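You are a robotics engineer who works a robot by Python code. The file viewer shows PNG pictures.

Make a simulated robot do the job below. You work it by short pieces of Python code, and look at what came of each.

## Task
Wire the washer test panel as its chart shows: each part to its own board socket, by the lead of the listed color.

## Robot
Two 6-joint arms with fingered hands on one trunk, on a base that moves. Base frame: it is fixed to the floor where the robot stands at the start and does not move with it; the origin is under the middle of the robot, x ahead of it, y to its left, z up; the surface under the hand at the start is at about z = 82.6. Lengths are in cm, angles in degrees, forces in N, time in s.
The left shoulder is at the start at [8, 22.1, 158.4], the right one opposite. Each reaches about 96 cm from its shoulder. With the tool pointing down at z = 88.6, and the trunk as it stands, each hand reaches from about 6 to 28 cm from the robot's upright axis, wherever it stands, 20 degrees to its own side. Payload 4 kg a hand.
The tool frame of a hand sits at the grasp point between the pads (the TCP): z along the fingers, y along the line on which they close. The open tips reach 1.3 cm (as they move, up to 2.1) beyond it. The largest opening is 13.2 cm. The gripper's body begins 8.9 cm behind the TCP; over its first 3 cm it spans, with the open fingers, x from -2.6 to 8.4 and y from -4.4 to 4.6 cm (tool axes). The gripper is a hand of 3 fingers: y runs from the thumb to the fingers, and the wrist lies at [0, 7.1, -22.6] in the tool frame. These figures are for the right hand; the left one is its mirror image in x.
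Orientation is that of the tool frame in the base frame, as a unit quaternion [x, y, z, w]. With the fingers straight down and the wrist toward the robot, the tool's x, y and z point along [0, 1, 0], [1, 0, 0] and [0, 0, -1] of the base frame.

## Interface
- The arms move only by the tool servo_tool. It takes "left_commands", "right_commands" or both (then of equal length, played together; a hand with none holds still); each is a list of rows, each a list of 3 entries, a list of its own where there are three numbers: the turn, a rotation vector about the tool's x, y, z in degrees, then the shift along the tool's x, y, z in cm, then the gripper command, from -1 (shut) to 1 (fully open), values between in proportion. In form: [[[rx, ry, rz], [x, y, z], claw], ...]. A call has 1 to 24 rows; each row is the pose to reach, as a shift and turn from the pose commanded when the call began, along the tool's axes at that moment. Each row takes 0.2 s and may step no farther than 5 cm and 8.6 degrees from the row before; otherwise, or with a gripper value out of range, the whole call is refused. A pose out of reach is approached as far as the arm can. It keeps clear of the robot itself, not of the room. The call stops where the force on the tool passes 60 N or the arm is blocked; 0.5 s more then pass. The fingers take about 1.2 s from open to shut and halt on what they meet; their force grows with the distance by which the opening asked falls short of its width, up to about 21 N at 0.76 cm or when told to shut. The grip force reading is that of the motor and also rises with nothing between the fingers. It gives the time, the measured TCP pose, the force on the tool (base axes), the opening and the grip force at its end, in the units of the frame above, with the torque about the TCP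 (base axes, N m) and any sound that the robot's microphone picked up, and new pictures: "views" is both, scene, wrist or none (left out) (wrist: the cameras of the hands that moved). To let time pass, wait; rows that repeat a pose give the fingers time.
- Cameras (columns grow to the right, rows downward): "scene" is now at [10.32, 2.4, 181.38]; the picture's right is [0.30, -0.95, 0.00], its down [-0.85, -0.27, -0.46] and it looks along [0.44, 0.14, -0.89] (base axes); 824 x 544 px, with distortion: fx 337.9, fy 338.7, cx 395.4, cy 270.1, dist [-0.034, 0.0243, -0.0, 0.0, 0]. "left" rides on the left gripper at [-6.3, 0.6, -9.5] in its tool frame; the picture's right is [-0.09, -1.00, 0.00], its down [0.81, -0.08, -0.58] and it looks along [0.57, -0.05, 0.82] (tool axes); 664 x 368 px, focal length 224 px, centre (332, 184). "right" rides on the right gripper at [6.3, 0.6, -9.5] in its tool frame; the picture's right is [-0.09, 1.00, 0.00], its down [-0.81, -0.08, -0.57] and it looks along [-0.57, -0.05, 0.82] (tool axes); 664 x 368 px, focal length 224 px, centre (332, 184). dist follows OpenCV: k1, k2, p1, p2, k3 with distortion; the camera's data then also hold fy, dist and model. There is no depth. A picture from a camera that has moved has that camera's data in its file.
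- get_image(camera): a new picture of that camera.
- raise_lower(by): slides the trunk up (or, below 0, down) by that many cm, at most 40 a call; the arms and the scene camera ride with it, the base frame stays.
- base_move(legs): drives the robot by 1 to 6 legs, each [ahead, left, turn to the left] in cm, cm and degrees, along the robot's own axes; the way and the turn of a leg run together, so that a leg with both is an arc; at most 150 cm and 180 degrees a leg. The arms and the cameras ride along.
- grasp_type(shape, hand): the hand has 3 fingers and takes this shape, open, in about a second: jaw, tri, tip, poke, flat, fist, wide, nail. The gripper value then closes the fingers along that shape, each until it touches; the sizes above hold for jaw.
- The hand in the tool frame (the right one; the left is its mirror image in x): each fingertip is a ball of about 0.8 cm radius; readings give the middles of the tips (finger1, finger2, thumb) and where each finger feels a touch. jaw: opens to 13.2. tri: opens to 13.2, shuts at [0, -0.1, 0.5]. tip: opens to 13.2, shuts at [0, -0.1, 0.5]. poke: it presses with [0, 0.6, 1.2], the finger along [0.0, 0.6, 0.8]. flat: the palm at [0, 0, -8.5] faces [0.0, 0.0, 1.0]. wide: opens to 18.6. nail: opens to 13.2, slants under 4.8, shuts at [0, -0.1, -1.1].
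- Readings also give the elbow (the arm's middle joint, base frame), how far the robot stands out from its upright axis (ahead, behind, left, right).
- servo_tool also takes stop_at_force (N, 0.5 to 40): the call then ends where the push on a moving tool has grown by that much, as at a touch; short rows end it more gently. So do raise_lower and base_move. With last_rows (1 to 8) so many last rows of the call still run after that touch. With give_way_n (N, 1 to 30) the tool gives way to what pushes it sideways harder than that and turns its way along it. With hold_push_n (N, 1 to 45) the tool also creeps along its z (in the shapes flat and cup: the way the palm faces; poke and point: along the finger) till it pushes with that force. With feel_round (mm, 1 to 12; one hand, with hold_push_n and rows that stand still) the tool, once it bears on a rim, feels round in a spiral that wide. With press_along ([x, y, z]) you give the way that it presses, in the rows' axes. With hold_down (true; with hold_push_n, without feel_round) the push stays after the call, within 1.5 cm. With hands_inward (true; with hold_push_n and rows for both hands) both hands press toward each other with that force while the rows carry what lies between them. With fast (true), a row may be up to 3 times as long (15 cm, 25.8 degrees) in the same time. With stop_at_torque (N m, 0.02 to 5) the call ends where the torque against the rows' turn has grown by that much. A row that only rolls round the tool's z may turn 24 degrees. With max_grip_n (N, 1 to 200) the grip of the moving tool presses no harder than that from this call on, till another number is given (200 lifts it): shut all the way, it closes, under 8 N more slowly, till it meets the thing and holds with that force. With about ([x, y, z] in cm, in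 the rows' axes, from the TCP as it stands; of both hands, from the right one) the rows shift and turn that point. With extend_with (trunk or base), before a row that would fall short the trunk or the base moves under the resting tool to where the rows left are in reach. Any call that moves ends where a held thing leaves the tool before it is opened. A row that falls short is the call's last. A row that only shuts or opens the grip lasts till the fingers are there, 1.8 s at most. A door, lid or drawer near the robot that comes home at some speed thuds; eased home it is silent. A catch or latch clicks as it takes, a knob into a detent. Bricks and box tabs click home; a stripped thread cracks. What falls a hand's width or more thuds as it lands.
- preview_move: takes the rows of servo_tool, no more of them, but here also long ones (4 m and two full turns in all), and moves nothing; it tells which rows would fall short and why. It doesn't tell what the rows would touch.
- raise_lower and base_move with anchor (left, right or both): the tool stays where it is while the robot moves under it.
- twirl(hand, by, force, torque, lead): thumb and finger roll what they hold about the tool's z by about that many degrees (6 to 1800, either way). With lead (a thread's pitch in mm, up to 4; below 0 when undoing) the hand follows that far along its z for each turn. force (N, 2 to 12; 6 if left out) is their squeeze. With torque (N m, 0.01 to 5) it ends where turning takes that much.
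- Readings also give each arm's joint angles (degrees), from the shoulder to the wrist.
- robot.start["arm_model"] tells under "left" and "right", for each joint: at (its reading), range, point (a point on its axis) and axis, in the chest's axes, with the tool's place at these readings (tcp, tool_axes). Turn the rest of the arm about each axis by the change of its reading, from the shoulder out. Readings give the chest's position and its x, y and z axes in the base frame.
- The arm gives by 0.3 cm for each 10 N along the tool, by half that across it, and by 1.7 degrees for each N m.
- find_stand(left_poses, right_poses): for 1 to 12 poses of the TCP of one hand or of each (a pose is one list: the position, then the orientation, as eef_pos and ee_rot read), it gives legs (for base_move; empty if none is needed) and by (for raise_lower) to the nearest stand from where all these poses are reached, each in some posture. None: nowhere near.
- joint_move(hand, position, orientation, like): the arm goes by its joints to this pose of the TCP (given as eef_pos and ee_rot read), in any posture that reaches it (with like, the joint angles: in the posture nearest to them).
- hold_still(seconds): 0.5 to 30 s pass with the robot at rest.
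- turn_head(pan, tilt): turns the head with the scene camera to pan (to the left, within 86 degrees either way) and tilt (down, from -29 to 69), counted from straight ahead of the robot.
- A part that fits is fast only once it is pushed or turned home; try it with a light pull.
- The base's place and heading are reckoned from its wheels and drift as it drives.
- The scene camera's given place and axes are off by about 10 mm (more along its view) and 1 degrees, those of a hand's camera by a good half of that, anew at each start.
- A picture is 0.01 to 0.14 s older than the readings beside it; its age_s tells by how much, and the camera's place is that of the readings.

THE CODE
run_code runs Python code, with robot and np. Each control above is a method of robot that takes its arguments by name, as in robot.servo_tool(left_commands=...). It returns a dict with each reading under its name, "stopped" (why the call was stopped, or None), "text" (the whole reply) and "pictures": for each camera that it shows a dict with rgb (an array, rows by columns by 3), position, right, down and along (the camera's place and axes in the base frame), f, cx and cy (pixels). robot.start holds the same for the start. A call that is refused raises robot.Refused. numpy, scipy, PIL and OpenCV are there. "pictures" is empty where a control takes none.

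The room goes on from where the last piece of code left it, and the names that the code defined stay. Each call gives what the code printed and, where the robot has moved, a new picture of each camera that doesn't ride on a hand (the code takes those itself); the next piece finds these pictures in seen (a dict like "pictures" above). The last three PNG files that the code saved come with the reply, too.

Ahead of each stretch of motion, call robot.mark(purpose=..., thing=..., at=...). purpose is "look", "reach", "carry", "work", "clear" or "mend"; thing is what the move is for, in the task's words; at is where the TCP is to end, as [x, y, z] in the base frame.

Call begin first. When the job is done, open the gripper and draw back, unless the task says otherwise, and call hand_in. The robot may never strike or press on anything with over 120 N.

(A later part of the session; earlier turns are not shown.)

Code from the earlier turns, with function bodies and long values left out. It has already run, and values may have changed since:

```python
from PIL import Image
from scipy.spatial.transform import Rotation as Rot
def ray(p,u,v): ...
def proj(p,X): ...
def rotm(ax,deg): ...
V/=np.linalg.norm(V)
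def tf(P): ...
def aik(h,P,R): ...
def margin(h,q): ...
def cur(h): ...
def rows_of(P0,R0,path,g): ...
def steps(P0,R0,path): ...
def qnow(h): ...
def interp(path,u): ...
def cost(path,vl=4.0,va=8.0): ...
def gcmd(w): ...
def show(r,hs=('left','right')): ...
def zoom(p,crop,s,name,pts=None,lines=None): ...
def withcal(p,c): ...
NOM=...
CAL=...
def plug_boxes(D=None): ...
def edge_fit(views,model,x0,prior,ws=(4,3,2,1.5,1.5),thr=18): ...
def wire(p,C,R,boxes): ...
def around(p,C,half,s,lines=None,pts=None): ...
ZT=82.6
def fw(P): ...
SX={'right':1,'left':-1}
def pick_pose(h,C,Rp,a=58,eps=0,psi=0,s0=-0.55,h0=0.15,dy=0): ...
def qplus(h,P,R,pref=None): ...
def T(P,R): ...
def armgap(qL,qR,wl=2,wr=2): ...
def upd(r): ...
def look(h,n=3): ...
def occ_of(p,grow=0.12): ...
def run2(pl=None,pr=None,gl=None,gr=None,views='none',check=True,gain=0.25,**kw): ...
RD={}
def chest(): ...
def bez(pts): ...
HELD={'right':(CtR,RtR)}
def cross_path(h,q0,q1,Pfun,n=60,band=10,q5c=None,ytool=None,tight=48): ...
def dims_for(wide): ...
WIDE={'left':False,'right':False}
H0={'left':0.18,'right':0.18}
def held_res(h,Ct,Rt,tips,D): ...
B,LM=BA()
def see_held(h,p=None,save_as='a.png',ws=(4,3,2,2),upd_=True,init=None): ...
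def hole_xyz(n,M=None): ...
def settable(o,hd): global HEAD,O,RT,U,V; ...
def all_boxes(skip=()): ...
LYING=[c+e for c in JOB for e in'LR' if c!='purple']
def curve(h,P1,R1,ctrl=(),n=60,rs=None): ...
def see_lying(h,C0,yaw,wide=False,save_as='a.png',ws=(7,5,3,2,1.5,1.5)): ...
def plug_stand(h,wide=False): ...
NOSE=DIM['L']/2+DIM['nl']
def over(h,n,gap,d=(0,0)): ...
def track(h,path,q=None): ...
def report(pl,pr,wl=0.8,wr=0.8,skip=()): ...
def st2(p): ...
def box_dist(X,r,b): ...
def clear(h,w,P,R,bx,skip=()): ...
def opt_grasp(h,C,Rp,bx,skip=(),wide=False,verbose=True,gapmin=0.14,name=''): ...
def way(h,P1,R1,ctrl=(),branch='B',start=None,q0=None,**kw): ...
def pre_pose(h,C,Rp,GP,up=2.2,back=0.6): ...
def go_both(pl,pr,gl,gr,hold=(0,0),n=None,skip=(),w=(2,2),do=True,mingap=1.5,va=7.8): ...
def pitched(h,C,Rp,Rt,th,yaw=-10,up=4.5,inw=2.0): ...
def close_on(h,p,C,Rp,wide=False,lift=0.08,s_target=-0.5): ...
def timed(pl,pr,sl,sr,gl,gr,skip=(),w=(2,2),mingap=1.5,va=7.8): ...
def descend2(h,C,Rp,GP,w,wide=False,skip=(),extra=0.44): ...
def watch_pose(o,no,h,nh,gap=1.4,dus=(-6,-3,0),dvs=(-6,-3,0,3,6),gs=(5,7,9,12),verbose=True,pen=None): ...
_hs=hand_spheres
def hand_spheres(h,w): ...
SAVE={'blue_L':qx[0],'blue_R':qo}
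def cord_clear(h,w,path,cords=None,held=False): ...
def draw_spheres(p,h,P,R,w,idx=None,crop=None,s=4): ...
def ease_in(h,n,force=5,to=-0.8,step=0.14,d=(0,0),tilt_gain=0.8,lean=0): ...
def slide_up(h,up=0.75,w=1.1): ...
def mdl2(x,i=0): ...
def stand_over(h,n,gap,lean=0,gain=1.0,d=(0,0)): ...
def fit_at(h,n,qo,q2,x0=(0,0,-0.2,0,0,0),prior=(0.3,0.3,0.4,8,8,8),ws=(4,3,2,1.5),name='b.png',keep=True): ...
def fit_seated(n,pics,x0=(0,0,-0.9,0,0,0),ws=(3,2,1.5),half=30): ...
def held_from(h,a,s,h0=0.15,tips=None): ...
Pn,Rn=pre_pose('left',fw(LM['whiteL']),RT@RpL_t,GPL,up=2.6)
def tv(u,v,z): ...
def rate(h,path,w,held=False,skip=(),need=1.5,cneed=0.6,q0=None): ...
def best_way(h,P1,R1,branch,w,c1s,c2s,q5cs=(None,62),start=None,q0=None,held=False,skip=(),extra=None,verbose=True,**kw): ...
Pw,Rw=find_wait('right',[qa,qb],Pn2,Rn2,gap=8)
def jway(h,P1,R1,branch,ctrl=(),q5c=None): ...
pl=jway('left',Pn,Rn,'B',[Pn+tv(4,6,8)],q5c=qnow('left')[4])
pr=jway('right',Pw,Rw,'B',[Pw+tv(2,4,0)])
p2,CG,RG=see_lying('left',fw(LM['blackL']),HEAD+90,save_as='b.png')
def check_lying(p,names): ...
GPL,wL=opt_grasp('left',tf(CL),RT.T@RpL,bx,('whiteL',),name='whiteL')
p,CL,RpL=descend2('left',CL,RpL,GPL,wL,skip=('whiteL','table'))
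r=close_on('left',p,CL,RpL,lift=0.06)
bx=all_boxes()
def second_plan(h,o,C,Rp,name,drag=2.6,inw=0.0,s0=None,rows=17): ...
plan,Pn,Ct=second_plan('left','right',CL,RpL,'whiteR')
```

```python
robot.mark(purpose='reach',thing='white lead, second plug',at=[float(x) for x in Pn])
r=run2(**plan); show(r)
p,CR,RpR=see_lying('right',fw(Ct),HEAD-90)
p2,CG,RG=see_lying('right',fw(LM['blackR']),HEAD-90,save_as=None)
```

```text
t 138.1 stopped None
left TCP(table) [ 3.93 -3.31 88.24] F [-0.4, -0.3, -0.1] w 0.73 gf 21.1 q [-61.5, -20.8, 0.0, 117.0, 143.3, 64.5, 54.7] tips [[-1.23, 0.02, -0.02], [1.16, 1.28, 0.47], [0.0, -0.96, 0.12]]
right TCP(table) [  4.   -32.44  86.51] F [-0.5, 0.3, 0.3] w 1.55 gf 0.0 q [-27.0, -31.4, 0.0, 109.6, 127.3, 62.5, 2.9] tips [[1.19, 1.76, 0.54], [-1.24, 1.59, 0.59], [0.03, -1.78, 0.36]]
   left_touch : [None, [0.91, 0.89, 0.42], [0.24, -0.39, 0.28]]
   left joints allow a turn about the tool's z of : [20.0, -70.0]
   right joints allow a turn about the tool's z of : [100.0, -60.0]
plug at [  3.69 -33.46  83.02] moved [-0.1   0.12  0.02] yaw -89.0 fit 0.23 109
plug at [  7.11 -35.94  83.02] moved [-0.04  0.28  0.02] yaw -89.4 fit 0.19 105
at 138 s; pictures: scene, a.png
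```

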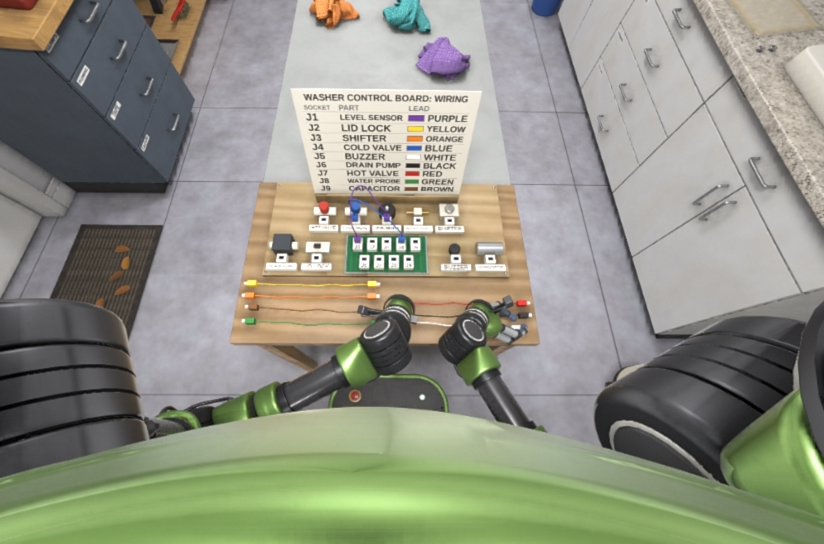

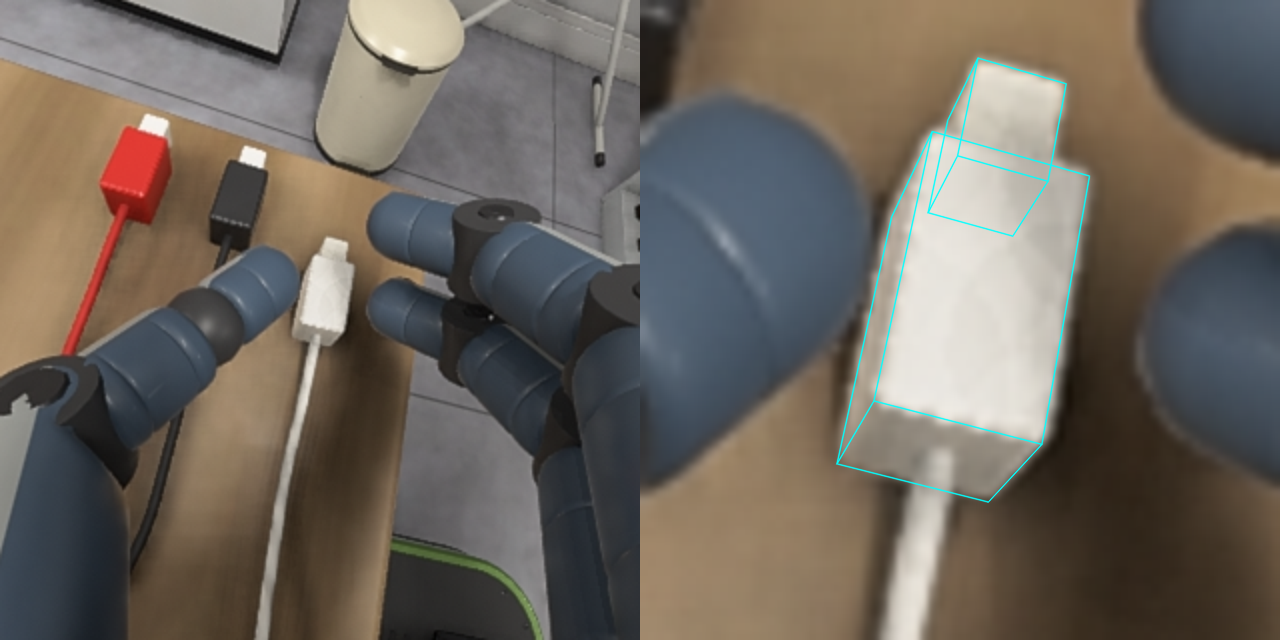

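```python
def take(h,name,C,Rp,s_target=-0.5,GPw=None):
    LM[name]=tf(C); global bx; bx=all_boxes()
    GP,w=GPw or opt_grasp(h,tf(C),RT.T@Rp,bx,(name,),name=name)
    robot.mark(purpose='reach',thing=name[:-1]+' lead plug',at=[float(x) for x in pick_pose(h,C,Rp,**GP)[0]])
    p,C,Rp=descend2(h,C,Rp,GP,w,skip=(name,'table')); P,R=cur(h); t=(P+p['tips']@R.T-C)@Rp; lo=int(np.argmin(p['tips'][:2,0]*SX[h]))
    if not(t[lo,1]*t[2,1]<-1.8 and max(t[lo,2],t[2,2])<0.42 and -1.25<t[2,0]<0.2): print('NOT CLOSED'); return p,C,Rp,False
    close_on(h,p,C,Rp,lift=0.08,s_target=s_target); LYING.remove(name); bx=all_boxes(); return p,C,Rp,True
p,CR,RpR,ok=take('right','whiteR',CR,RpR)
pq=see_held('left',save_as='b.png',ws=(6,4,3,2,2))
```

```text
whiteR a,eps,psi,s0,h0,dy,w [56.    3.   -0.01 -0.45  0.15 -0.    1.6 ] gaps [0.3  0.39] tips s,h [-0.42  0.05 -0.5   0.22] [('blackR', np.float64(1.63)), ('redR', np.float64(4.09))]
lowest tip over table 0.06 [('blackR', (1.63, 36)), ('redR', (4.09, 37)), ('panel', (9.04, 47))]
down: stopped in row 10 (right hand): the force on the tool change [0.1, 0.4, 2.5] touch [None, None, [-0.47, -1.77, 1.5]] z against plan -0.10
plug at [  3.79 -33.52  83.02] moved [ 0.1  -0.07  0.  ] yaw -90.3 fit 0.32 96
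tips in plug frame [[0.84, -0.85, 1.92], [-0.37, -1.64, -0.04], [-0.8, 1.94, 0.07]]
closed: w 0.79 gf 12.2 F [-0.5, -0.8, 2.2] tips [[1.26, 0.53, 0.45], [-1.18, 1.24, 0.54], [0.04, -1.18, 0.27]] touch [[0.71, 0.31, 1.35], [-0.95, 0.7, 0.52], [-0.33, -0.6, 0.24]]
pinch at s -0.50
left held: change [ 0.23  0.08  0.07  8.83 -5.21  5.29] scale 0.975 sd [0.03 0.04 0.1  1.25 0.64 1.13] n 29 med px 0.18 a 49.0
   tips in plug frame [[0.08, -1.03, 1.44], [-0.62, 1.23, -0.01], [-0.67, -1.32, 0.15]] nose tip in tool [-0.99  0.86  2.46]
at 142 s; pictures: scene, a.png, b.png
```

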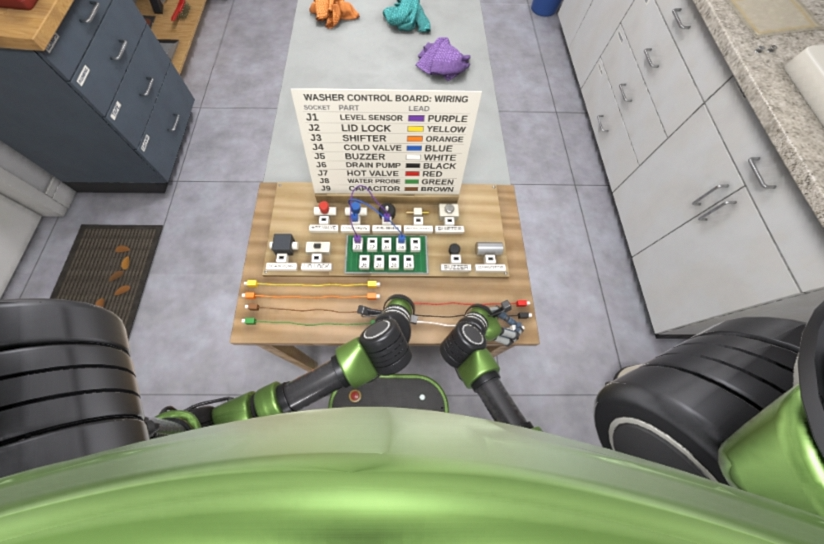

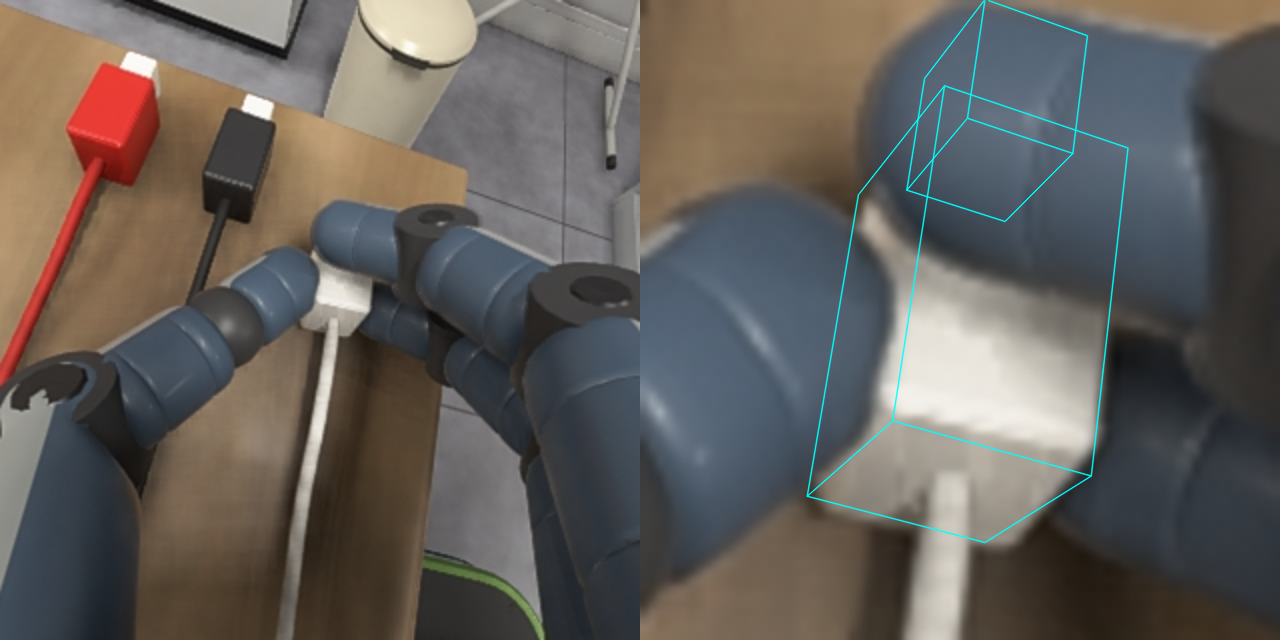

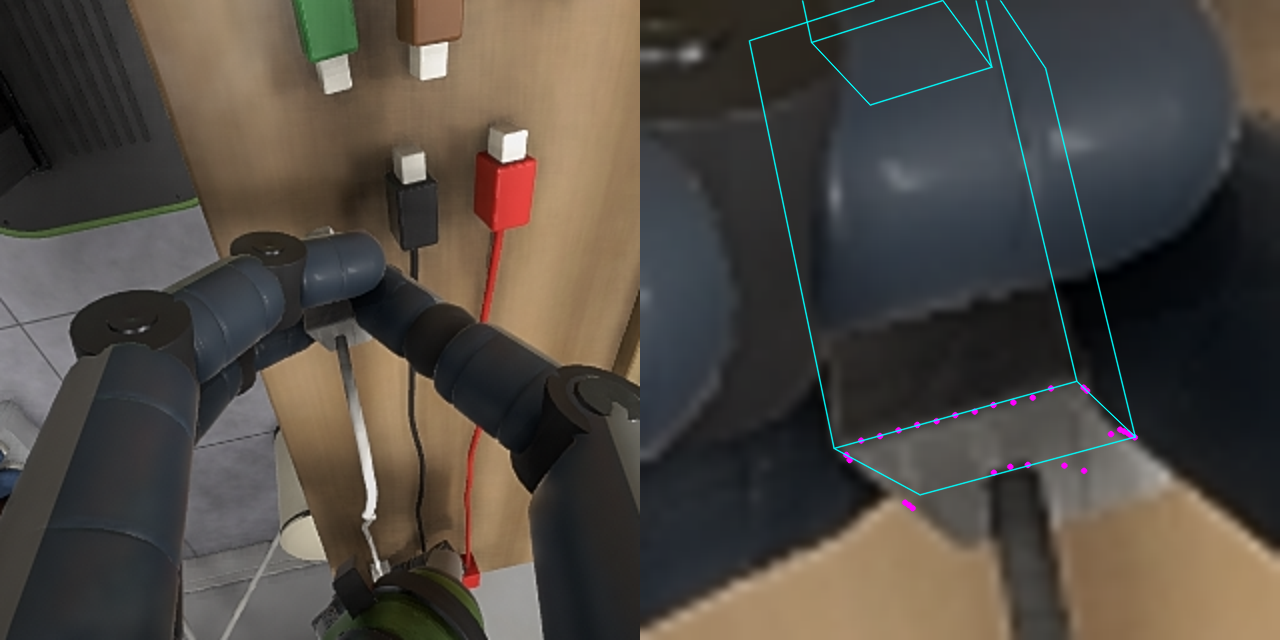

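```python
import io, contextlib
def quiet(f,*a,**k):
    s=io.StringIO()
    with contextlib.redirect_stdout(s): o=f(*a,**k)
    return o,s.getvalue()
def see_held2(h,p=None,save_as='b.png',as_=(56,63,70,78),ss=(-0.5,-0.8)):
    p=p or look(h); tips=p['tips']; lo=int(np.argmin(tips[:2,0]*SX[h])); best=None; keep=HELD[h]
    for a in as_:
        for s in ss:
            try: _,txt=quiet(see_held,h,p,None,(4,3,2,2),True,held_from(h,a,s,0.25,(tips[lo],tips[2])))
            except Exception: continue
            Ct,Rt=HELD[h]; L_,E,N=p['rear']; P,R=p['tcp']; e=np.abs(((proj(p,P+(Ct+L_@Rt.T)@R.T)-E)*N).sum(1))
            sc_=np.exp(-(e/0.4)**2).sum()-0.5*np.sum(held_res(h,Ct,Rt,tips,dims_for(WIDE[h]))**2)
            if best is None or sc_>best[0]: best=(sc_,(Ct,Rt),txt,p['im'])
    HELD[h]=best[1]; print('score %.1f'%best[0],best[2][best[2].index('scale'):].replace('\n',' '))
    if save_as: Image.fromarray(np.hstack([zoom(p,(172,24,492,344),2,None),best[3]])).save(save_as)
    return p
H0['left']=H0['right']=0.22
pq=see_held2('left')
HELD['left']=held_from('left',64,-0.55,0.25); HELD['right']=held_from('right',63,-0.55,0.25)
def reach_check(h,n):
    P,R=over(h,n,-0.9); q=qplus(h,P,R,'A'); P2,R2=over(h,n,1.5); q2=qplus(h,P2,R2,'A')
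    print(h,n,None if q is None else (q.round(0),round(margin(h,q)),round(margin(h,q2))),clear(h,0.8,*T(P,R),bx)[:3],cord_clear(h,0.8,[(P,R),(P2,R2)]))
reach_check('left','J5'); reach_check('right','buzzer')
for h,n in(('left','J8'),('left','J9'),('left','J3'),('right','probe'),('right','cap'),('right','shifter'),('left','lid'),('right','J2'),('left','pump'),('right','J6'),('left','hot'),('right','J7')): reach_check(h,n)
```

```text
score 15.2 scale 0.982 sd [0.07 0.04 0.08 1.1  1.09 1.3 ] n 26 med px 0.25 a 61.7    tips in plug frame [[-0.05, -1.07, 1.6], [-0.47, 1.31, 0.23], [-0.5, -1.24, 0.15]] nose tip in tool [-0.43  0.43  2.7 ] 
left J5 (array([-20.,  10.,   0.,  81.,  34., -48., 168.]), 4, 1) [('plJ4', (-0.83, 23)), ('J5', (0.48, 18)), ('J4', (0.86, 19))] [(-0.5, 'blue', 56), (0.3, 'blue', 25)]
right buzzer (array([ 15.,   1.,   0.,  92.,  51., -75., 139.]), 33, 30) [('Pbuzzer', (0.41, 18)), ('buzzer', (0.46, 18)), ('lbuzzer', (1.98, 0))] [(9.0, '', 0), (9.0, '', 0)]
left J8 (array([-14.,  -1.,   0.,  94.,  37., -53., 164.]), 8, 5) [('J8', (0.49, 18)), ('J7', (0.86, 19)), ('J3', (1.06, 18))] [(0.0, 'blue', 47), (-0.1, 'blue', 47)]
left J9 (array([-20.,   1.,   0.,  92.,  33., -50., 169.]), 3, 0) [('J9', (0.49, 18)), ('J8', (0.86, 19)), ('J4', (1.06, 18))] [(1.0, 'blue', 54), (2.4, 'blue', 45)]
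left J3 (array([-10.,   6.,   0.,  86.,  40., -55., 158.]), 14, 11) [('J3', (0.48, 18)), ('J2', (0.86, 19)), ('plJ1', (2.13, 28))] [(-1.7, 'blue', 54), (-1.6, 'blue', 54)]
right probe (array([ -0.,  18.,   0.,  70.,  48., -60., 145.]), 27, 23) [('probe', (0.46, 18)), ('Pprobe', (0.8, 18)), ('chart2', (1.87, 47))] [(6.8, 'blue', 0), (6.8, 'blue', 0)]
right cap (array([ 27.,   6.,   0.,  85.,  53., -84., 130.]), 31, 29) [('Pcap', (-0.33, 18)), ('cap', (0.46, 18)), ('lcap', (1.98, 0))] [(9.0, '', 0), (9.0, '', 0)]
right shifter (array([ 10.,  19.,   0.,  67.,  52., -67., 137.]), 35, 31) [('Pshifter', (-0.26, 18)), ('shifter', (0.46, 18)), ('chart2', (1.87, 47))] [(9.0, '', 0), (9.0, '', 0)]
left lid (array([ 18.,  -0.,   0.,  93.,  50., -76., 138.]), 34, 31) [('lid', (0.48, 18)), ('Plid', (0.55, 18)), ('llid', (1.98, 0))] [(9.0, '', 0), (9.0, '', 0)]
right J2 (array([-17.,   9.,   0.,  81.,  38., -50., 163.]), 9, 6) [('J2', (0.46, 18)), ('J3', (0.83, 19)), ('plJ4', (2.05, 28))] [(-0.5, 'blue', 55), (1.2, 'blue', 55)]
left pump (array([ 31.,   6.,   0.,  86.,  52., -85., 129.]), 30, 27) [('Ppump', (-0.34, 37)), ('pump', (0.48, 18)), ('lpump', (1.98, 0))] [(9.0, '', 0), (9.0, '', 0)]
right J6 (array([-22.,   2.,   0.,  90.,  34., -49., 170.]), 2, 0) [('J6', (0.46, 18)), ('J7', (0.83, 19)), ('J2', (1.04, 18))] [(0.6, 'blue', 54), (1.7, 'blue', 52)]
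left hot (array([ 13.,  18.,   0.,  69.,  50., -69., 137.]), 35, 31) [('Phot', (-0.45, 38)), ('Phot2', (-0.18, 38)), ('hot', (0.48, 18))] [(8.4, 'blue', 0), (8.5, 'blue', 0)]
right J7 (array([-17.,   0.,   0.,  92.,  38., -52., 164.]), 8, 5) [('J7', (0.46, 18)), ('J8', (0.83, 19)), ('J3', (1.04, 18))] [(0.6, 'blue', 51), (0.6, 'blue', 50)]
at 142 s; pictures: b.png
```

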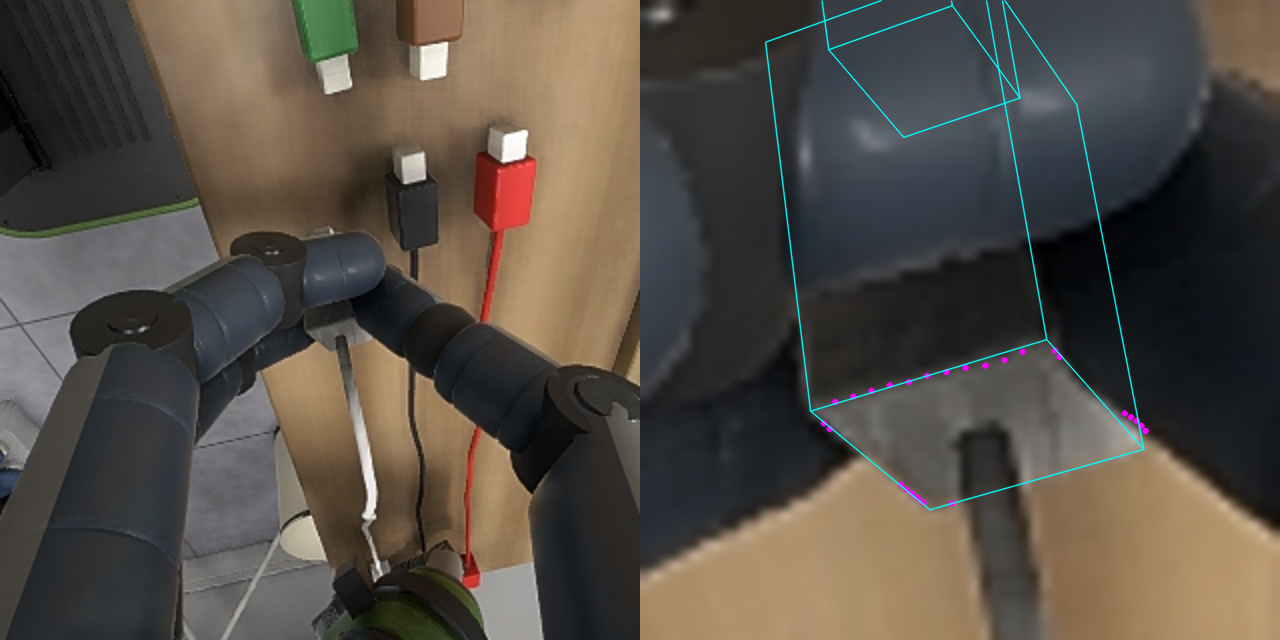

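```python
cL=withcal(NOM['left'],CAL['left']); cR=withcal(NOM['right'],CAL['right'])
def onx(c,u,v,x):
    d=ray(c,u,v); o=np.array(c['position']); return o+d*(x-o[0])/d[0]
print('tips',pq['tips'])
for nm,uv in(('DIP closed',(306,149)),('PIP closed',(236,186.5)),('DIP open1.68',(172+203/2,24+238/2)),('PIP open',(172+72/2,24+320/2))):
    print(nm,[onx(cL,*uv,x).round(2).tolist() for x in(-1.9,-2.05,-2.2)])
print(hand_spheres('left',0.8)[[18,23,29,0,5,11]].round(2))
q=SAVE['blue_L']; q2=SAVE['blue_R']
Image.fromarray(np.hstack([zoom(pq,(200,110,380,250),5,None),draw_spheres(pq,'left',*pq['tcp'],0.8,[18,20,22,23,26,29],(200,110,380,250),5)])).save('a.png')
```

```text
tips [[-1.2  -0.11 -0.01]
 [ 1.16  1.28  0.47]
 [ 0.01 -0.99  0.26]]
DIP closed [[-1.9, 1.79, -1.19], [-2.05, 1.76, -1.48], [-2.2, 1.74, -1.77]]
PIP closed [[-1.9, 3.69, -4.04], [-2.05, 3.6, -4.23], [-2.2, 3.51, -4.43]]
DIP open1.68 [[-1.9, 3.2, -0.86], [-2.05, 3.12, -1.16], [-2.2, 3.05, -1.47]]
PIP open [[-1.9, 4.55, -4.01], [-2.05, 4.43, -4.2], [-2.2, 4.31, -4.39]]
[[-1.17  0.    0.02  0.8 ]
 [-1.18  2.07 -1.49  0.88]
 [-1.19  4.09 -4.4   0.98]
 [ 1.21  1.5   0.47  0.8 ]
 [ 1.21  2.97 -1.22  0.88]
 [ 1.2   4.39 -4.31  0.98]]
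at 142 s; pictures: a.png
```

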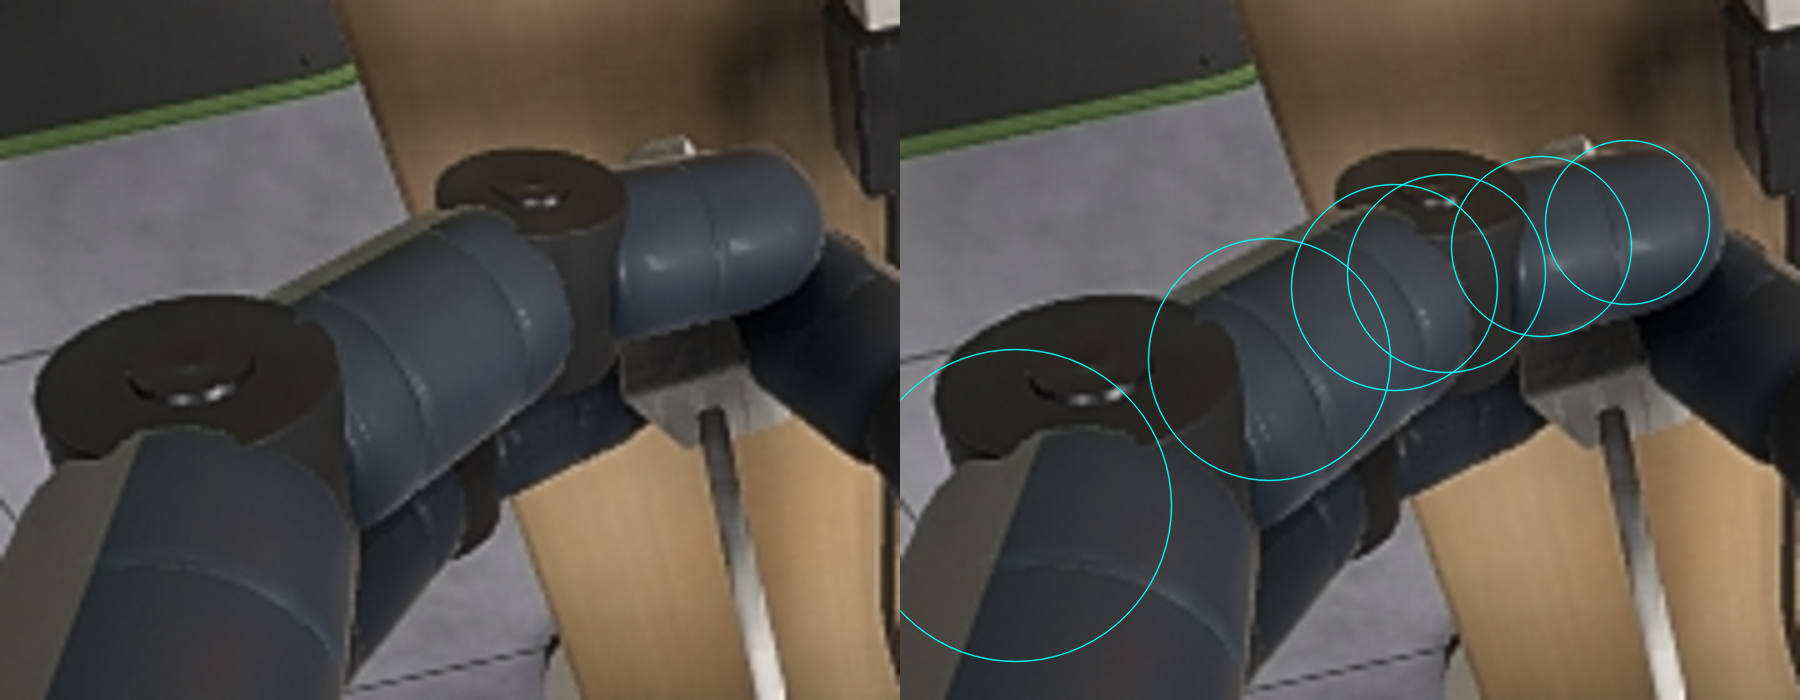

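```python
def hand_spheres(h,w):
    S=_hs(h,w)
    if w<0.83:
        f=np.r_[np.linspace(1,0.6,6),np.linspace(0.6,0.2,6),np.linspace(0.2,0,6)][:,None]
        for i0,t in((0,[-1.21,1.45,0.47]),(36,[0,-0.8,0.18])):
            t=np.array(t)*[SX[h],1,1]; S[i0:i0+18,:3]+=f*(t-S[i0,:3])
        K=np.array([[1.18,-0.05,0.0,0.8],[1.2,1.78,-1.35,0.85],[1.2,3.55,-4.3,0.98],[1.2,3.2,-9.5,1.1]])*[SX[h],1,1,1]
        S[18:36]=np.vstack([np.linspace(K[i],K[i+1],6) for i in range(3)])
    return S
keep=HELD['left']
for s in(-0.55,-0.8,-1.0):
    row=[]
    for a in(58,64,70,76,82,88,94):
        HELD['left']=held_from('left',a,s,0.22); P,R=over('left','J5',-0.88); S=hand_spheres('left',0.8); X=np.array([tf(x) for x in P+S[:,:3]@R.T])
        d=box_dist(X,S[:,3],bx['plJ4']); row.append((a,round(float(d.min()),2),int(d.argmin())))
    print(s,row)
for a in(64,76,88):
    HELD['left']=held_from('left',a,-0.55,0.22); P,R=over('left','J5',-0.88); print(a,[tf(P+R@hand_spheres('left',0.8)[i,:3]).round(2).tolist() for i in(18,23,29)],qplus('left',P,R,'A').round(0))
HELD['left']=keep; print(bx['plJ4'])
```

```text
-0.55 [(58, -0.76, 25), (64, -0.68, 23), (70, -0.5, 23), (76, -0.21, 23), (82, 0.02, 22), (88, 0.27, 21), (94, 0.47, 21)]
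-0.8 [(58, -0.72, 23), (64, -0.57, 23), (70, -0.29, 23), (76, -0.05, 22), (82, 0.2, 22), (88, 0.4, 21), (94, 0.58, 20)]
-1.0 [(58, -0.67, 23), (64, -0.4, 23), (70, -0.14, 22), (76, 0.1, 22), (82, 0.31, 21), (88, 0.51, 20), (94, 0.68, 20)]
64 [[28.72, -6.45, 86.84], [27.26, -5.0, 87.81], [26.03, -2.89, 90.23]] [-20.  10.   0.  81.  34. -48. 168.]
76 [[28.72, -6.38, 87.12], [27.26, -5.17, 88.38], [26.03, -3.61, 91.19]] [-25.  12.   0.  82.  17. -54. 178.]
Traceback (most recent call last):
  File "code135", line 18, in <module>
    HELD['left']=held_from('left',a,-0.55,0.22); P,R=over('left','J5',-0.88); print(a,[tf(P+R@hand_spheres('left',0.8)[i,:3]).round(2).tolist() for i in(18,23,29)],qplus('left',P,R,'A').round(0))
                                                                                                                                                                    ^^^^^^^^^^^^^^^^^^^^^^^^^^^
AttributeError: 'NoneType' object has no attribute 'round'
at 142 s; pictures: none, as the robot has not moved
```

```python
def q_at(h,P,R,dz=0,dv=0,du=0,yaw=0,branch='A'):
    Cp,Ca=chest(); base=fw([-25,-0.16,0]); Ry=rotm([0,0,1],yaw); Cp=base+Ry@(Cp-base)+tv(du,dv,dz); Ca=Ry@Ca
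    s=[q for q in aik(h,Ca.T@(P-Cp),Ca.T@R) if (q[5]<0)==(branch=='A')]
    if not s: return None
    q=s[0]
    if branch=='A' and q[6]<-90: q[6]+=360
    return q
keep=dict(HELD)
for h,n,a,s in(('left','J5',80,-0.55),('left','J5',72,-0.55),('left','J3',76,-0.9),('right','J2',76,-0.9),('left','J8',76,-0.9),('right','J7',76,-0.9),('left','J9',64,-0.55),('right','J6',64,-0.55)):
    HELD[h]=held_from(h,a,s,0.22); P,R=over(h,n,0.5); f=lambda **k:(lambda q:None if q is None else (round(q[6]),round(q[3])))(q_at(h,P,R,**k))
    print(h,n,a,'dz',[f(dz=d) for d in(0,4,8,12)],'dv',[f(dv=SX[h]*d) for d in(5,10)],'du',[f(du=d) for d in(-6,-12)],'yaw',[f(yaw=SX[h]*d) for d in(10,-10)],'dz12,du-6',f(dz=12,du=-6))
HELD.update(keep)
```

```text
left J5 80 dz [(180, 84), (179, 77), (177, 68), (173, 58)] dv [(174, 88), (168, 91)] du [(176, 71), (171, 53)] yaw [(181, 92), (179, 74)] dz12,du-6 (164, 38)
left J5 72 dz [(176, 84), (172, 77), (168, 68), (161, 58)] dv [(170, 88), (163, 91)] du [(171, 71), (164, 54)] yaw [(176, 92), (174, 75)] dz12,du-6 (149, 38)
left J3 76 dz [(169, 91), (165, 84), (161, 76), (156, 67)] dv [(162, 93), (156, 94)] du [(165, 78), (161, 62)] yaw [(168, 98), (167, 82)] dz12,du-6 (150, 50)
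right J2 76 dz [(174, 86), (172, 79), (168, 71), (163, 61)] dv [(168, 89), (162, 91)] du [(170, 73), (165, 56)] yaw [(175, 94), (173, 77)] dz12,du-6 (153, 42)
left J8 76 dz [(174, 99), (172, 92), (168, 85), (164, 76)] dv [(167, 101), (160, 103)] du [(171, 88), (167, 76)] yaw [(174, 105), (173, 92)] dz12,du-6 (159, 64)
right J7 76 dz [(176, 97), (173, 90), (170, 83), (166, 74)] dv [(168, 100), (161, 101)] du [(172, 86), (167, 73)] yaw [(176, 104), (174, 89)] dz12,du-6 (159, 61)
left J9 64 dz [(171, 95), (166, 87), (160, 79), (151, 69)] dv [(164, 97), (157, 98)] du [(167, 84), (162, 71)] yaw [(171, 101), (169, 87)] dz12,du-6 (144, 56)
right J6 64 dz [(172, 93), (167, 85), (161, 77), (152, 67)] dv [(165, 95), (158, 97)] du [(167, 82), (162, 68)] yaw [(172, 100), (170, 85)] dz12,du-6 (144, 53)
at 142 s; pictures: none, as the robot has not moved
```

```python
def seat_pose(h,n,gap,tilt=(0,0,0),held=None,piv=0):
    """hand pose with the plug tilted (about U,V,z) round its nose tip; piv turns the hand further about the pinch line"""
    Ct,Rt=held or HELD[h]; Rw=RT@Rot.from_rotvec(tilt,degrees=True).as_matrix()@RT.T@plug_stand(h,WIDE[h]); C=fw(hole_xyz(n)+[0,0,gap])-Rw[:,0]*NOSE
    R=Rw@Rt.T; return C-R@Ct,R
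def nb_clear(h,P,R,name):
    S=hand_spheres(h,0.8); X=np.array([tf(x) for x in P+S[:,:3]@R.T]); return round(float(box_dist(X,S[:,3],bx[name]).min()),2)
for a in(70,74,78,82):
    hd=held_from('left',a,-0.52,0.22)
    for tilt in((0,0,0),(4,0,0),(4,3,0),(4,-3,0),(4,0,3),(4,0,-3),(7,0,0)):
        P,R=seat_pose('left','J5',-0.85,tilt,hd); print(a,tilt,nb_clear('left',P,R,'plJ4'),[round(q_at('left',P,R,**k)[6]) for k in(dict(dz=12),dict(dz=12,dv=-5),dict(dz=8,dv=-10))],end=' | ')
    print()
```

```text
70 (0, 0, 0) -0.5 [154, 148, 150] | 70 (4, 0, 0) -0.19 [162, 155, 155] | 70 (4, 3, 0) -0.18 [162, 156, 156] | 70 (4, -3, 0) -0.2 [162, 154, 153] | 70 (4, 0, 3) -0.17 [168, 160, 159] | 70 (4, 0, -3) -0.19 [156, 150, 151] | 70 (7, 0, 0) 0.05 [167, 160, 158] | 
74 (0, 0, 0) -0.31 [162, 155, 154] | 74 (4, 0, 0) -0.0 [169, 161, 159] | 74 (4, 3, 0) 0.0 [168, 162, 160] | 74 (4, -3, 0) -0.02 [169, 161, 158] | 74 (4, 0, 3) 0.01 [175, 167, 163] | 74 (4, 0, -3) -0.01 [163, 156, 155] | 74 (7, 0, 0) 0.23 [174, 166, 162] | 
78 (0, 0, 0) -0.13 [169, 161, 159] | 78 (4, 0, 0) 0.18 [175, 167, 163] | 78 (4, 3, 0) 0.17 [174, 167, 164] | 78 (4, -3, 0) 0.18 [176, 167, 162] | 78 (4, 0, 3) 0.18 [181, 172, 167] | 78 (4, 0, -3) 0.18 [169, 162, 159] | 78 (7, 0, 0) 0.41 [179, 171, 166] | 
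82 (0, 0, 0) 0.02 [175, 167, 163] | 82 (4, 0, 0) 0.33 [180, 172, 167] | 82 (4, 3, 0) 0.33 [179, 172, 167] | 82 (4, -3, 0) 0.33 [182, 173, 167] | 82 (4, 0, 3) 0.33 [186, 177, 171] | 82 (4, 0, -3) 0.34 [175, 167, 163] | 82 (7, 0, 0) 0.56 [184, 176, 170] |
at 142 s; pictures: none, as the robot has not moved
```

```python
robot.mark(purpose='carry',thing='white lead to buzzer and J5',at=[float(x) for x in over('right','buzzer',1.5)[0]])
r=upd(robot.raise_lower(by=12)); show(r); print(r['chest position'],r['trunk travel left (down, up)'])
for h in('left','right'): RD[h]=cur(h)
pq=see_held2('right',save_as='b.png'); pq=see_held2('left',save_as='c.png')
```

```text
t 144.3 stopped None
left TCP(table) [  3.76  -3.3  100.12] F [-0.9, -0.4, -0.5] w 0.73 gf 21.1 q [-61.5, -20.8, 0.0, 117.4, 143.4, 64.8, 54.5] tips [[-1.2, -0.11, -0.01], [1.21, 1.26, 0.4], [0.01, -0.99, 0.26]]
right TCP(table) [  4.   -32.95  95.89] F [-0.7, 0.1, 0.5] w 0.52 gf 15.3 q [-25.6, -31.0, 0.0, 105.0, 125.7, 58.0, 5.0] tips [[1.2, -0.15, 0.16], [-1.24, 1.28, 0.54], [-0.01, -1.06, 0.32]]
   left_touch : [None, [0.88, 0.79, 0.42], [0.17, -0.52, 0.23]]
   right_touch : [None, [-0.81, 0.75, 0.49], [-0.1, -0.51, 0.3]]
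[24.24, 19.08, 157.72] [-83.4, 0.6]
score 10.8 scale 0.969 sd [0.04 0.04 0.11 1.37 1.29 1.62] n 18 med px 0.21 a 68.6    tips in plug frame [[-0.27, 1.07, 1.72], [-0.7, -1.36, 0.29], [-0.63, 1.29, 0.26]] nose tip in tool [0.17 0.16 3.06] 
score 14.0 scale 0.971 sd [0.08 0.05 0.08 2.6  0.57 1.57] n 21 med px 0.17 a 48.4    tips in plug frame [[0.04, -1.05, 1.55], [-0.7, 1.29, 0.2], [-0.73, -1.26, 0.26]] nose tip in tool [-0.92  0.85  2.56]
at 144 s; pictures: scene, b.png, c.png
```

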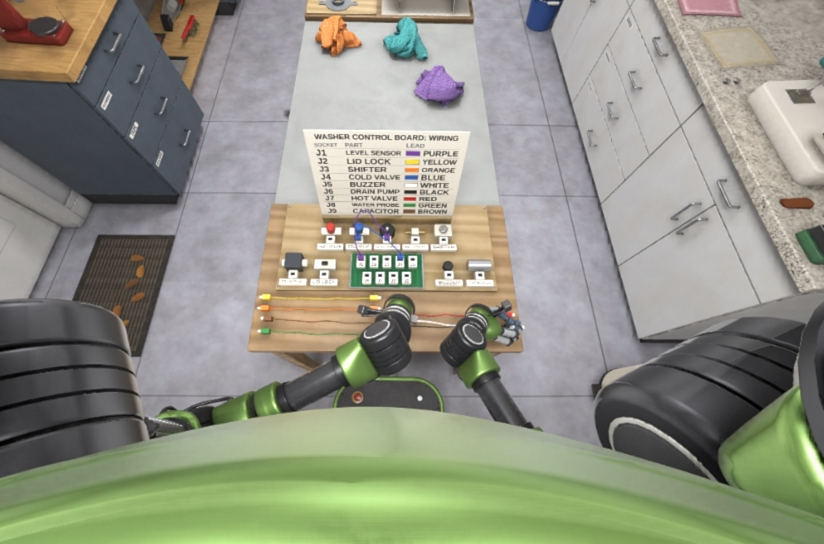

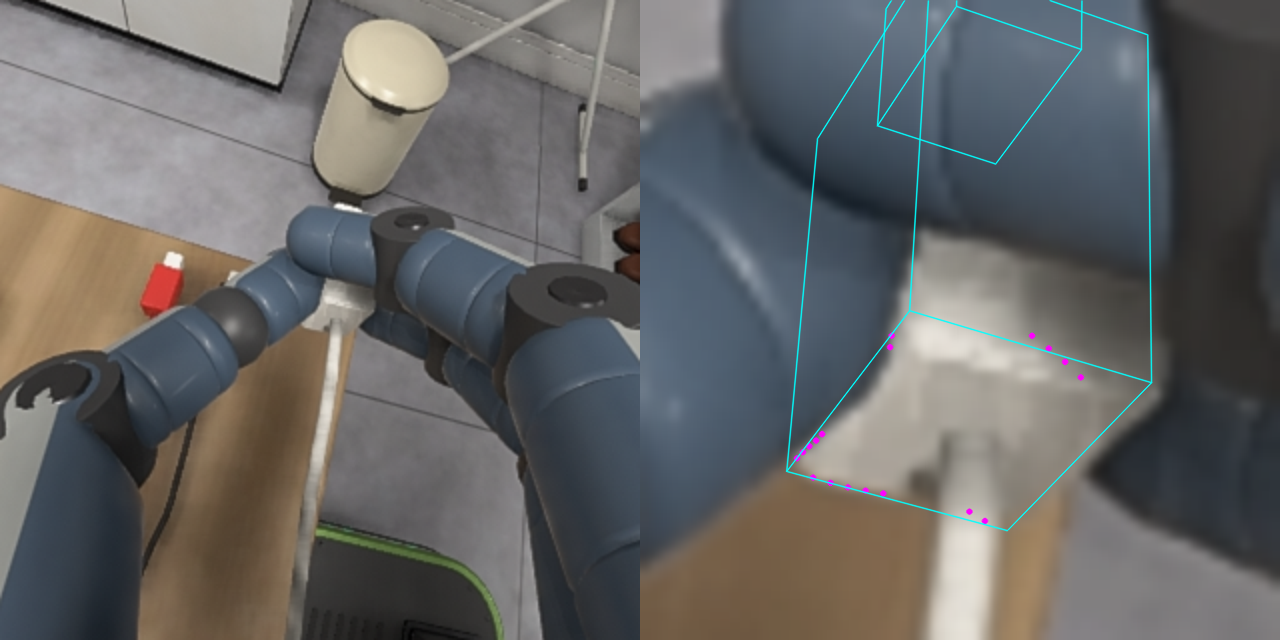

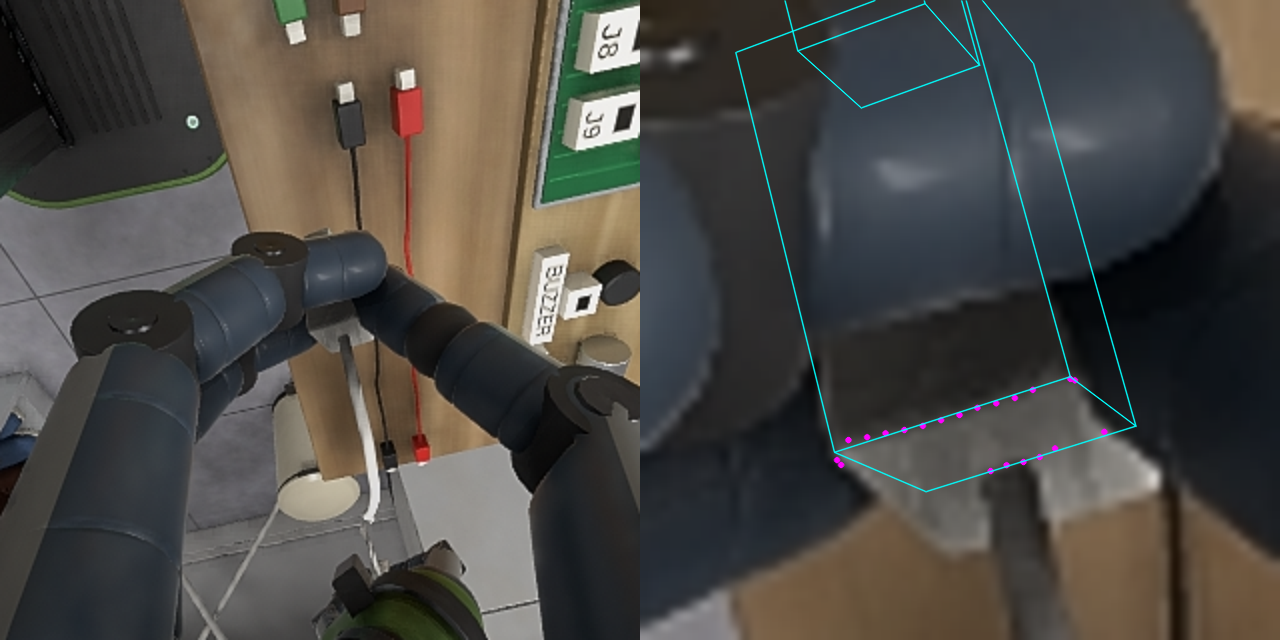

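```python
HELD['left']=held_from('left',64,-0.55,0.22); HELD['right']=held_from('right',66,-0.65,0.25)
pen=lambda du,dv,g:3*max(0,1.0-cord_clear('left',0.8,[over('left','J5',g,(du,dv))],held=True)[0][0])
PL1,RL1=watch_pose('left','J5','right','buzzer',dus=(-7,-4,-1),dvs=(-2,0,2,4),gs=(3,5,7),pen=pen)
PR1,RR1=over('right','buzzer',1.5)
pl=best_way('left',PL1,RL1,'A',0.8,[(6,0,0),(10,2,-2)],[(-4,0,6),(-6,2,4)],held=True)
pr=best_way('right',PR1,RR1,'A',0.8,[(4,4,3),(10,6,2),(14,4,2)],[(-2,-2,8),(0,-4,8),(0,0,6)],held=True)
plan=go_both(pl,pr,-1,-1,skip=('table',),w=(0.8,0.8),do=False)
print([round(float(np.linalg.norm(a[0]-b[0])),1) for a,b in zip(plan['pl'],plan['pr'])])
```

```text
(np.float64(11.8), -7, 2, 7, np.float64(0.13), [387.0, 165.0], np.float64(27.1), np.float64(12.0), np.float64(15.5), 6)
(np.float64(11.9), -4, 4, 3, np.float64(0.1), [372.0, 208.0], np.float64(27.5), np.float64(13.1), np.float64(16.5), 18)
(np.float64(12.5), -1, 0, 5, np.float64(0.33), [335.0, 187.0], np.float64(25.5), np.float64(9.2), np.float64(13.5), 11)
(np.float64(12.6), -1, -2, 3, np.float64(0.12), [329.0, 196.0], np.float64(22.9), np.float64(7.4), np.float64(11.2), 13)
(np.float64(12.7), -1, 2, 7, np.float64(0.08), [340.0, 179.0], np.float64(28.1), np.float64(11.1), np.float64(15.9), 11)
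(np.float64(12.9), -1, 0, 3, np.float64(0.66), [337.0, 203.0], np.float64(24.6), np.float64(9.4), np.float64(13.1), 15)
left 13.2 ((6, 0, 0), (-6, 2, 4), None) {'cost': 11.6, 'L': 18.0, 'body': 41.2, 'margin': 6.0, 'scene': 0.0, 'cord': 0.0}
left 13.2 ((6, 0, 0), (-6, 2, 4), 62) {'cost': 11.6, 'L': 18.0, 'body': 42.1, 'margin': 6.0, 'scene': 0.0, 'cord': 0.0}
right 18.9 ((4, 4, 3), (-2, -2, 8), 62) {'cost': 16.8, 'L': 26.0, 'body': 4.7, 'margin': 26.0, 'scene': 0.0, 'cord': 0.0}
right 18.9 ((4, 4, 3), (0, 0, 6), 62) {'cost': 16.8, 'L': 26.0, 'body': 7.0, 'margin': 27.0, 'scene': 0.0, 'cord': 0.0}
rows 18 arm gap 6.7 margins 6 26 body 40 5
 clear L ('plJ4', (7.8, 18)) R ('Pbuzzer', (2.96, 18)) TCP span max 29.7 end q [-21.  -1.   0.  88.  36. -45. 166.] [ 13.   3.   0.  75.  52. -64. 127.]
 fast False max turn 8.3
[29.7, 29.3, 28.8, 28.0, 27.0, 25.7, 24.4, 23.3, 21.9, 20.6, 19.4, 18.3, 17.3, 16.6, 16.0, 15.7, 15.5, 15.5]
at 144 s; pictures: scene
```

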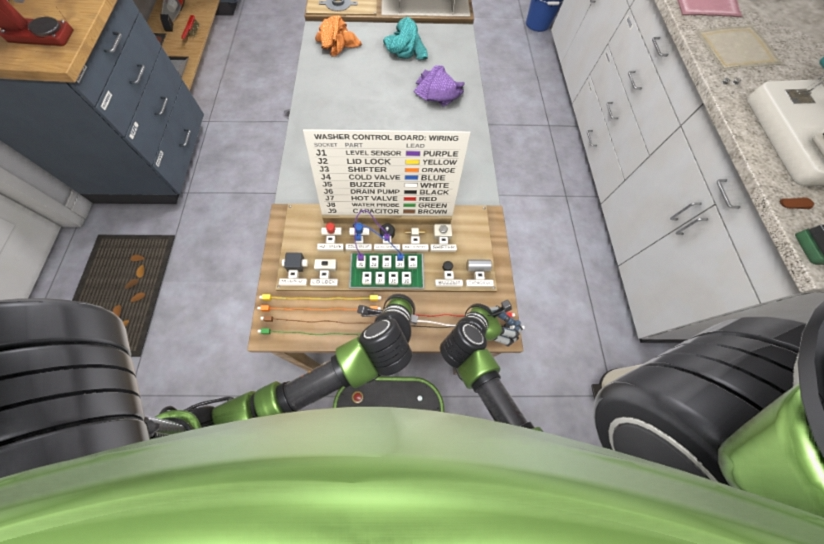

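```python
def timed(pl,pr,sl,sr,gl,gr,skip=(),w=(2,2),mingap=1.5,va=7.8):
    n=max(sl[1],sr[1]); last=''
    def cands(h,p,s):
        c=cost(p,4.2,va); q6=track(h,p)[:,5]; out=[]
        for ph in(0,0.15,-0.15,0.3,-0.3,0.45,-0.45,0.6,-0.6):
            m=s[1]-s[0]; t=np.linspace(0,1,m+1)[1:]; e=np.clip((1.04*m/max(c[-1],1e-6)-1)/0.571,0,0.5); t=(1-e)*t+e*(0.5-0.5*np.cos(np.pi*t)); t=t+ph*np.sin(np.pi*t)/m
            u=np.interp(t*c[-1],c,np.arange(len(p))); rows=[p[0]]*s[0]+[interp(p,x) for x in u]+[p[-1]]*(n-s[1])
            out.append((-min(np.abs(np.interp(u,np.arange(len(p)),q6)).min(),6)+0.3*abs(ph),rows))
        out.sort(key=lambda x:x[0]); return out
    A,B_=cands('left',pl,sl),cands('right',pr,sr)
    for i,j in((0,0),(1,0),(0,1),(1,1),(2,0),(0,2),(2,2),(3,3),(4,4)):
        rl,rr=A[i][1],B_[j][1]; a,b=steps(*cur('left'),rl),steps(*cur('right'),rr)
        fast=max(a[1].max(),b[1].max())>8.5 or max(a[0].max(),b[0].max())>4.9
        G=lambda g:[g(k) for k in range(n)] if callable(g) else g
        last=robot.preview_move(left_commands=rows_of(*cur('left'),rl,G(gl)),right_commands=rows_of(*cur('right'),rr,G(gr)))['text']
        if last.startswith('every row'):
            ql,qr=report(rl,rr,*w,skip=skip); gaps=[round(float(armgap(x,y,*w)),1) for x,y in zip(ql,qr)]
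            print(' fast',fast,'max turn %.1f'%max(a[1].max(),b[1].max()),'min|q6| %.1f %.1f'%(-A[i][0],-B_[j][0]),'spans',[round(float(np.linalg.norm(x[0]-y[0]))) for x,y in zip(rl,rr)])
            if min(gaps)<mingap: raise RuntimeError('arms too close %s'%gaps)
            return dict(pl=rl,pr=rr,gl=G(gl),gr=G(gr),**({'fast':True} if fast else {}))
    raise RuntimeError(last)
PL1,RL1=over('left','J5',3.0,(-0.8,-0.3))
pl=best_way('left',PL1,RL1,'A',0.8,[(6,0,0),(10,-1,-2)],[(-4,-2,5),(-6,-1,4)],held=True)
pr=best_way('right',PR1,RR1,'A',0.8,[(4,4,3),(8,5,2)],[(0,-2,6),(0,0,6)],q5cs=(62,),held=True)
plan=timed(pl,pr,(0,19),(0,19),-1,-1,skip=('table',),w=(0.8,0.8))
r=run2(**plan); show(r)
pq=see_held2('right',save_as='b.png'); pq2=see_held2('left',save_as='c.png')
```

```text
left 13.2 ((6, 0, 0), (-6, -1, 4), None) {'cost': 11.2, 'L': 26.0, 'body': 58.2, 'margin': 15.0, 'scene': 0.0, 'cord': 0.0}
left 13.2 ((10, -1, -2), (-6, -1, 4), None) {'cost': 11.1, 'L': 26.0, 'body': 64.1, 'margin': 15.0, 'scene': 0.0, 'cord': 0.0}
right 18.9 ((4, 4, 3), (0, -2, 6), 62) {'cost': 16.8, 'L': 26.0, 'body': 6.0, 'margin': 27.0, 'scene': 0.0, 'cord': 0.0}
right 18.9 ((4, 4, 3), (0, 0, 6), 62) {'cost': 16.8, 'L': 26.0, 'body': 7.0, 'margin': 27.0, 'scene': 0.0, 'cord': 0.0}
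Traceback (most recent call last):
  File "code141", line 25, in <module>
    plan=timed(pl,pr,(0,19),(0,19),-1,-1,skip=('table',),w=(0.8,0.8))
  File "code141", line 21, in timed
    raise RuntimeError(last)
RuntimeError: left hand would fall short: row 11 (row 11: the arm can't take that pose from this posture; short by 2.8 cm and 5.0 degrees; another posture of the arm reaches the last pose; with extend_with the robot looks for a place from which the rows are in reach)
left fingertips at the last pose, as now bent (base frame): [[74.3, -0.8, 90.8], [71.7, -1.6, 91.3], [74.1, -2.3, 91.1]]
right fingertips at the last pose, as now bent (base frame): [[66.6, -12.9, 89.1], [64.6, -10.9, 89.6], [67.1, -11.6, 89.6]]
at 144 s; pictures: scene
```

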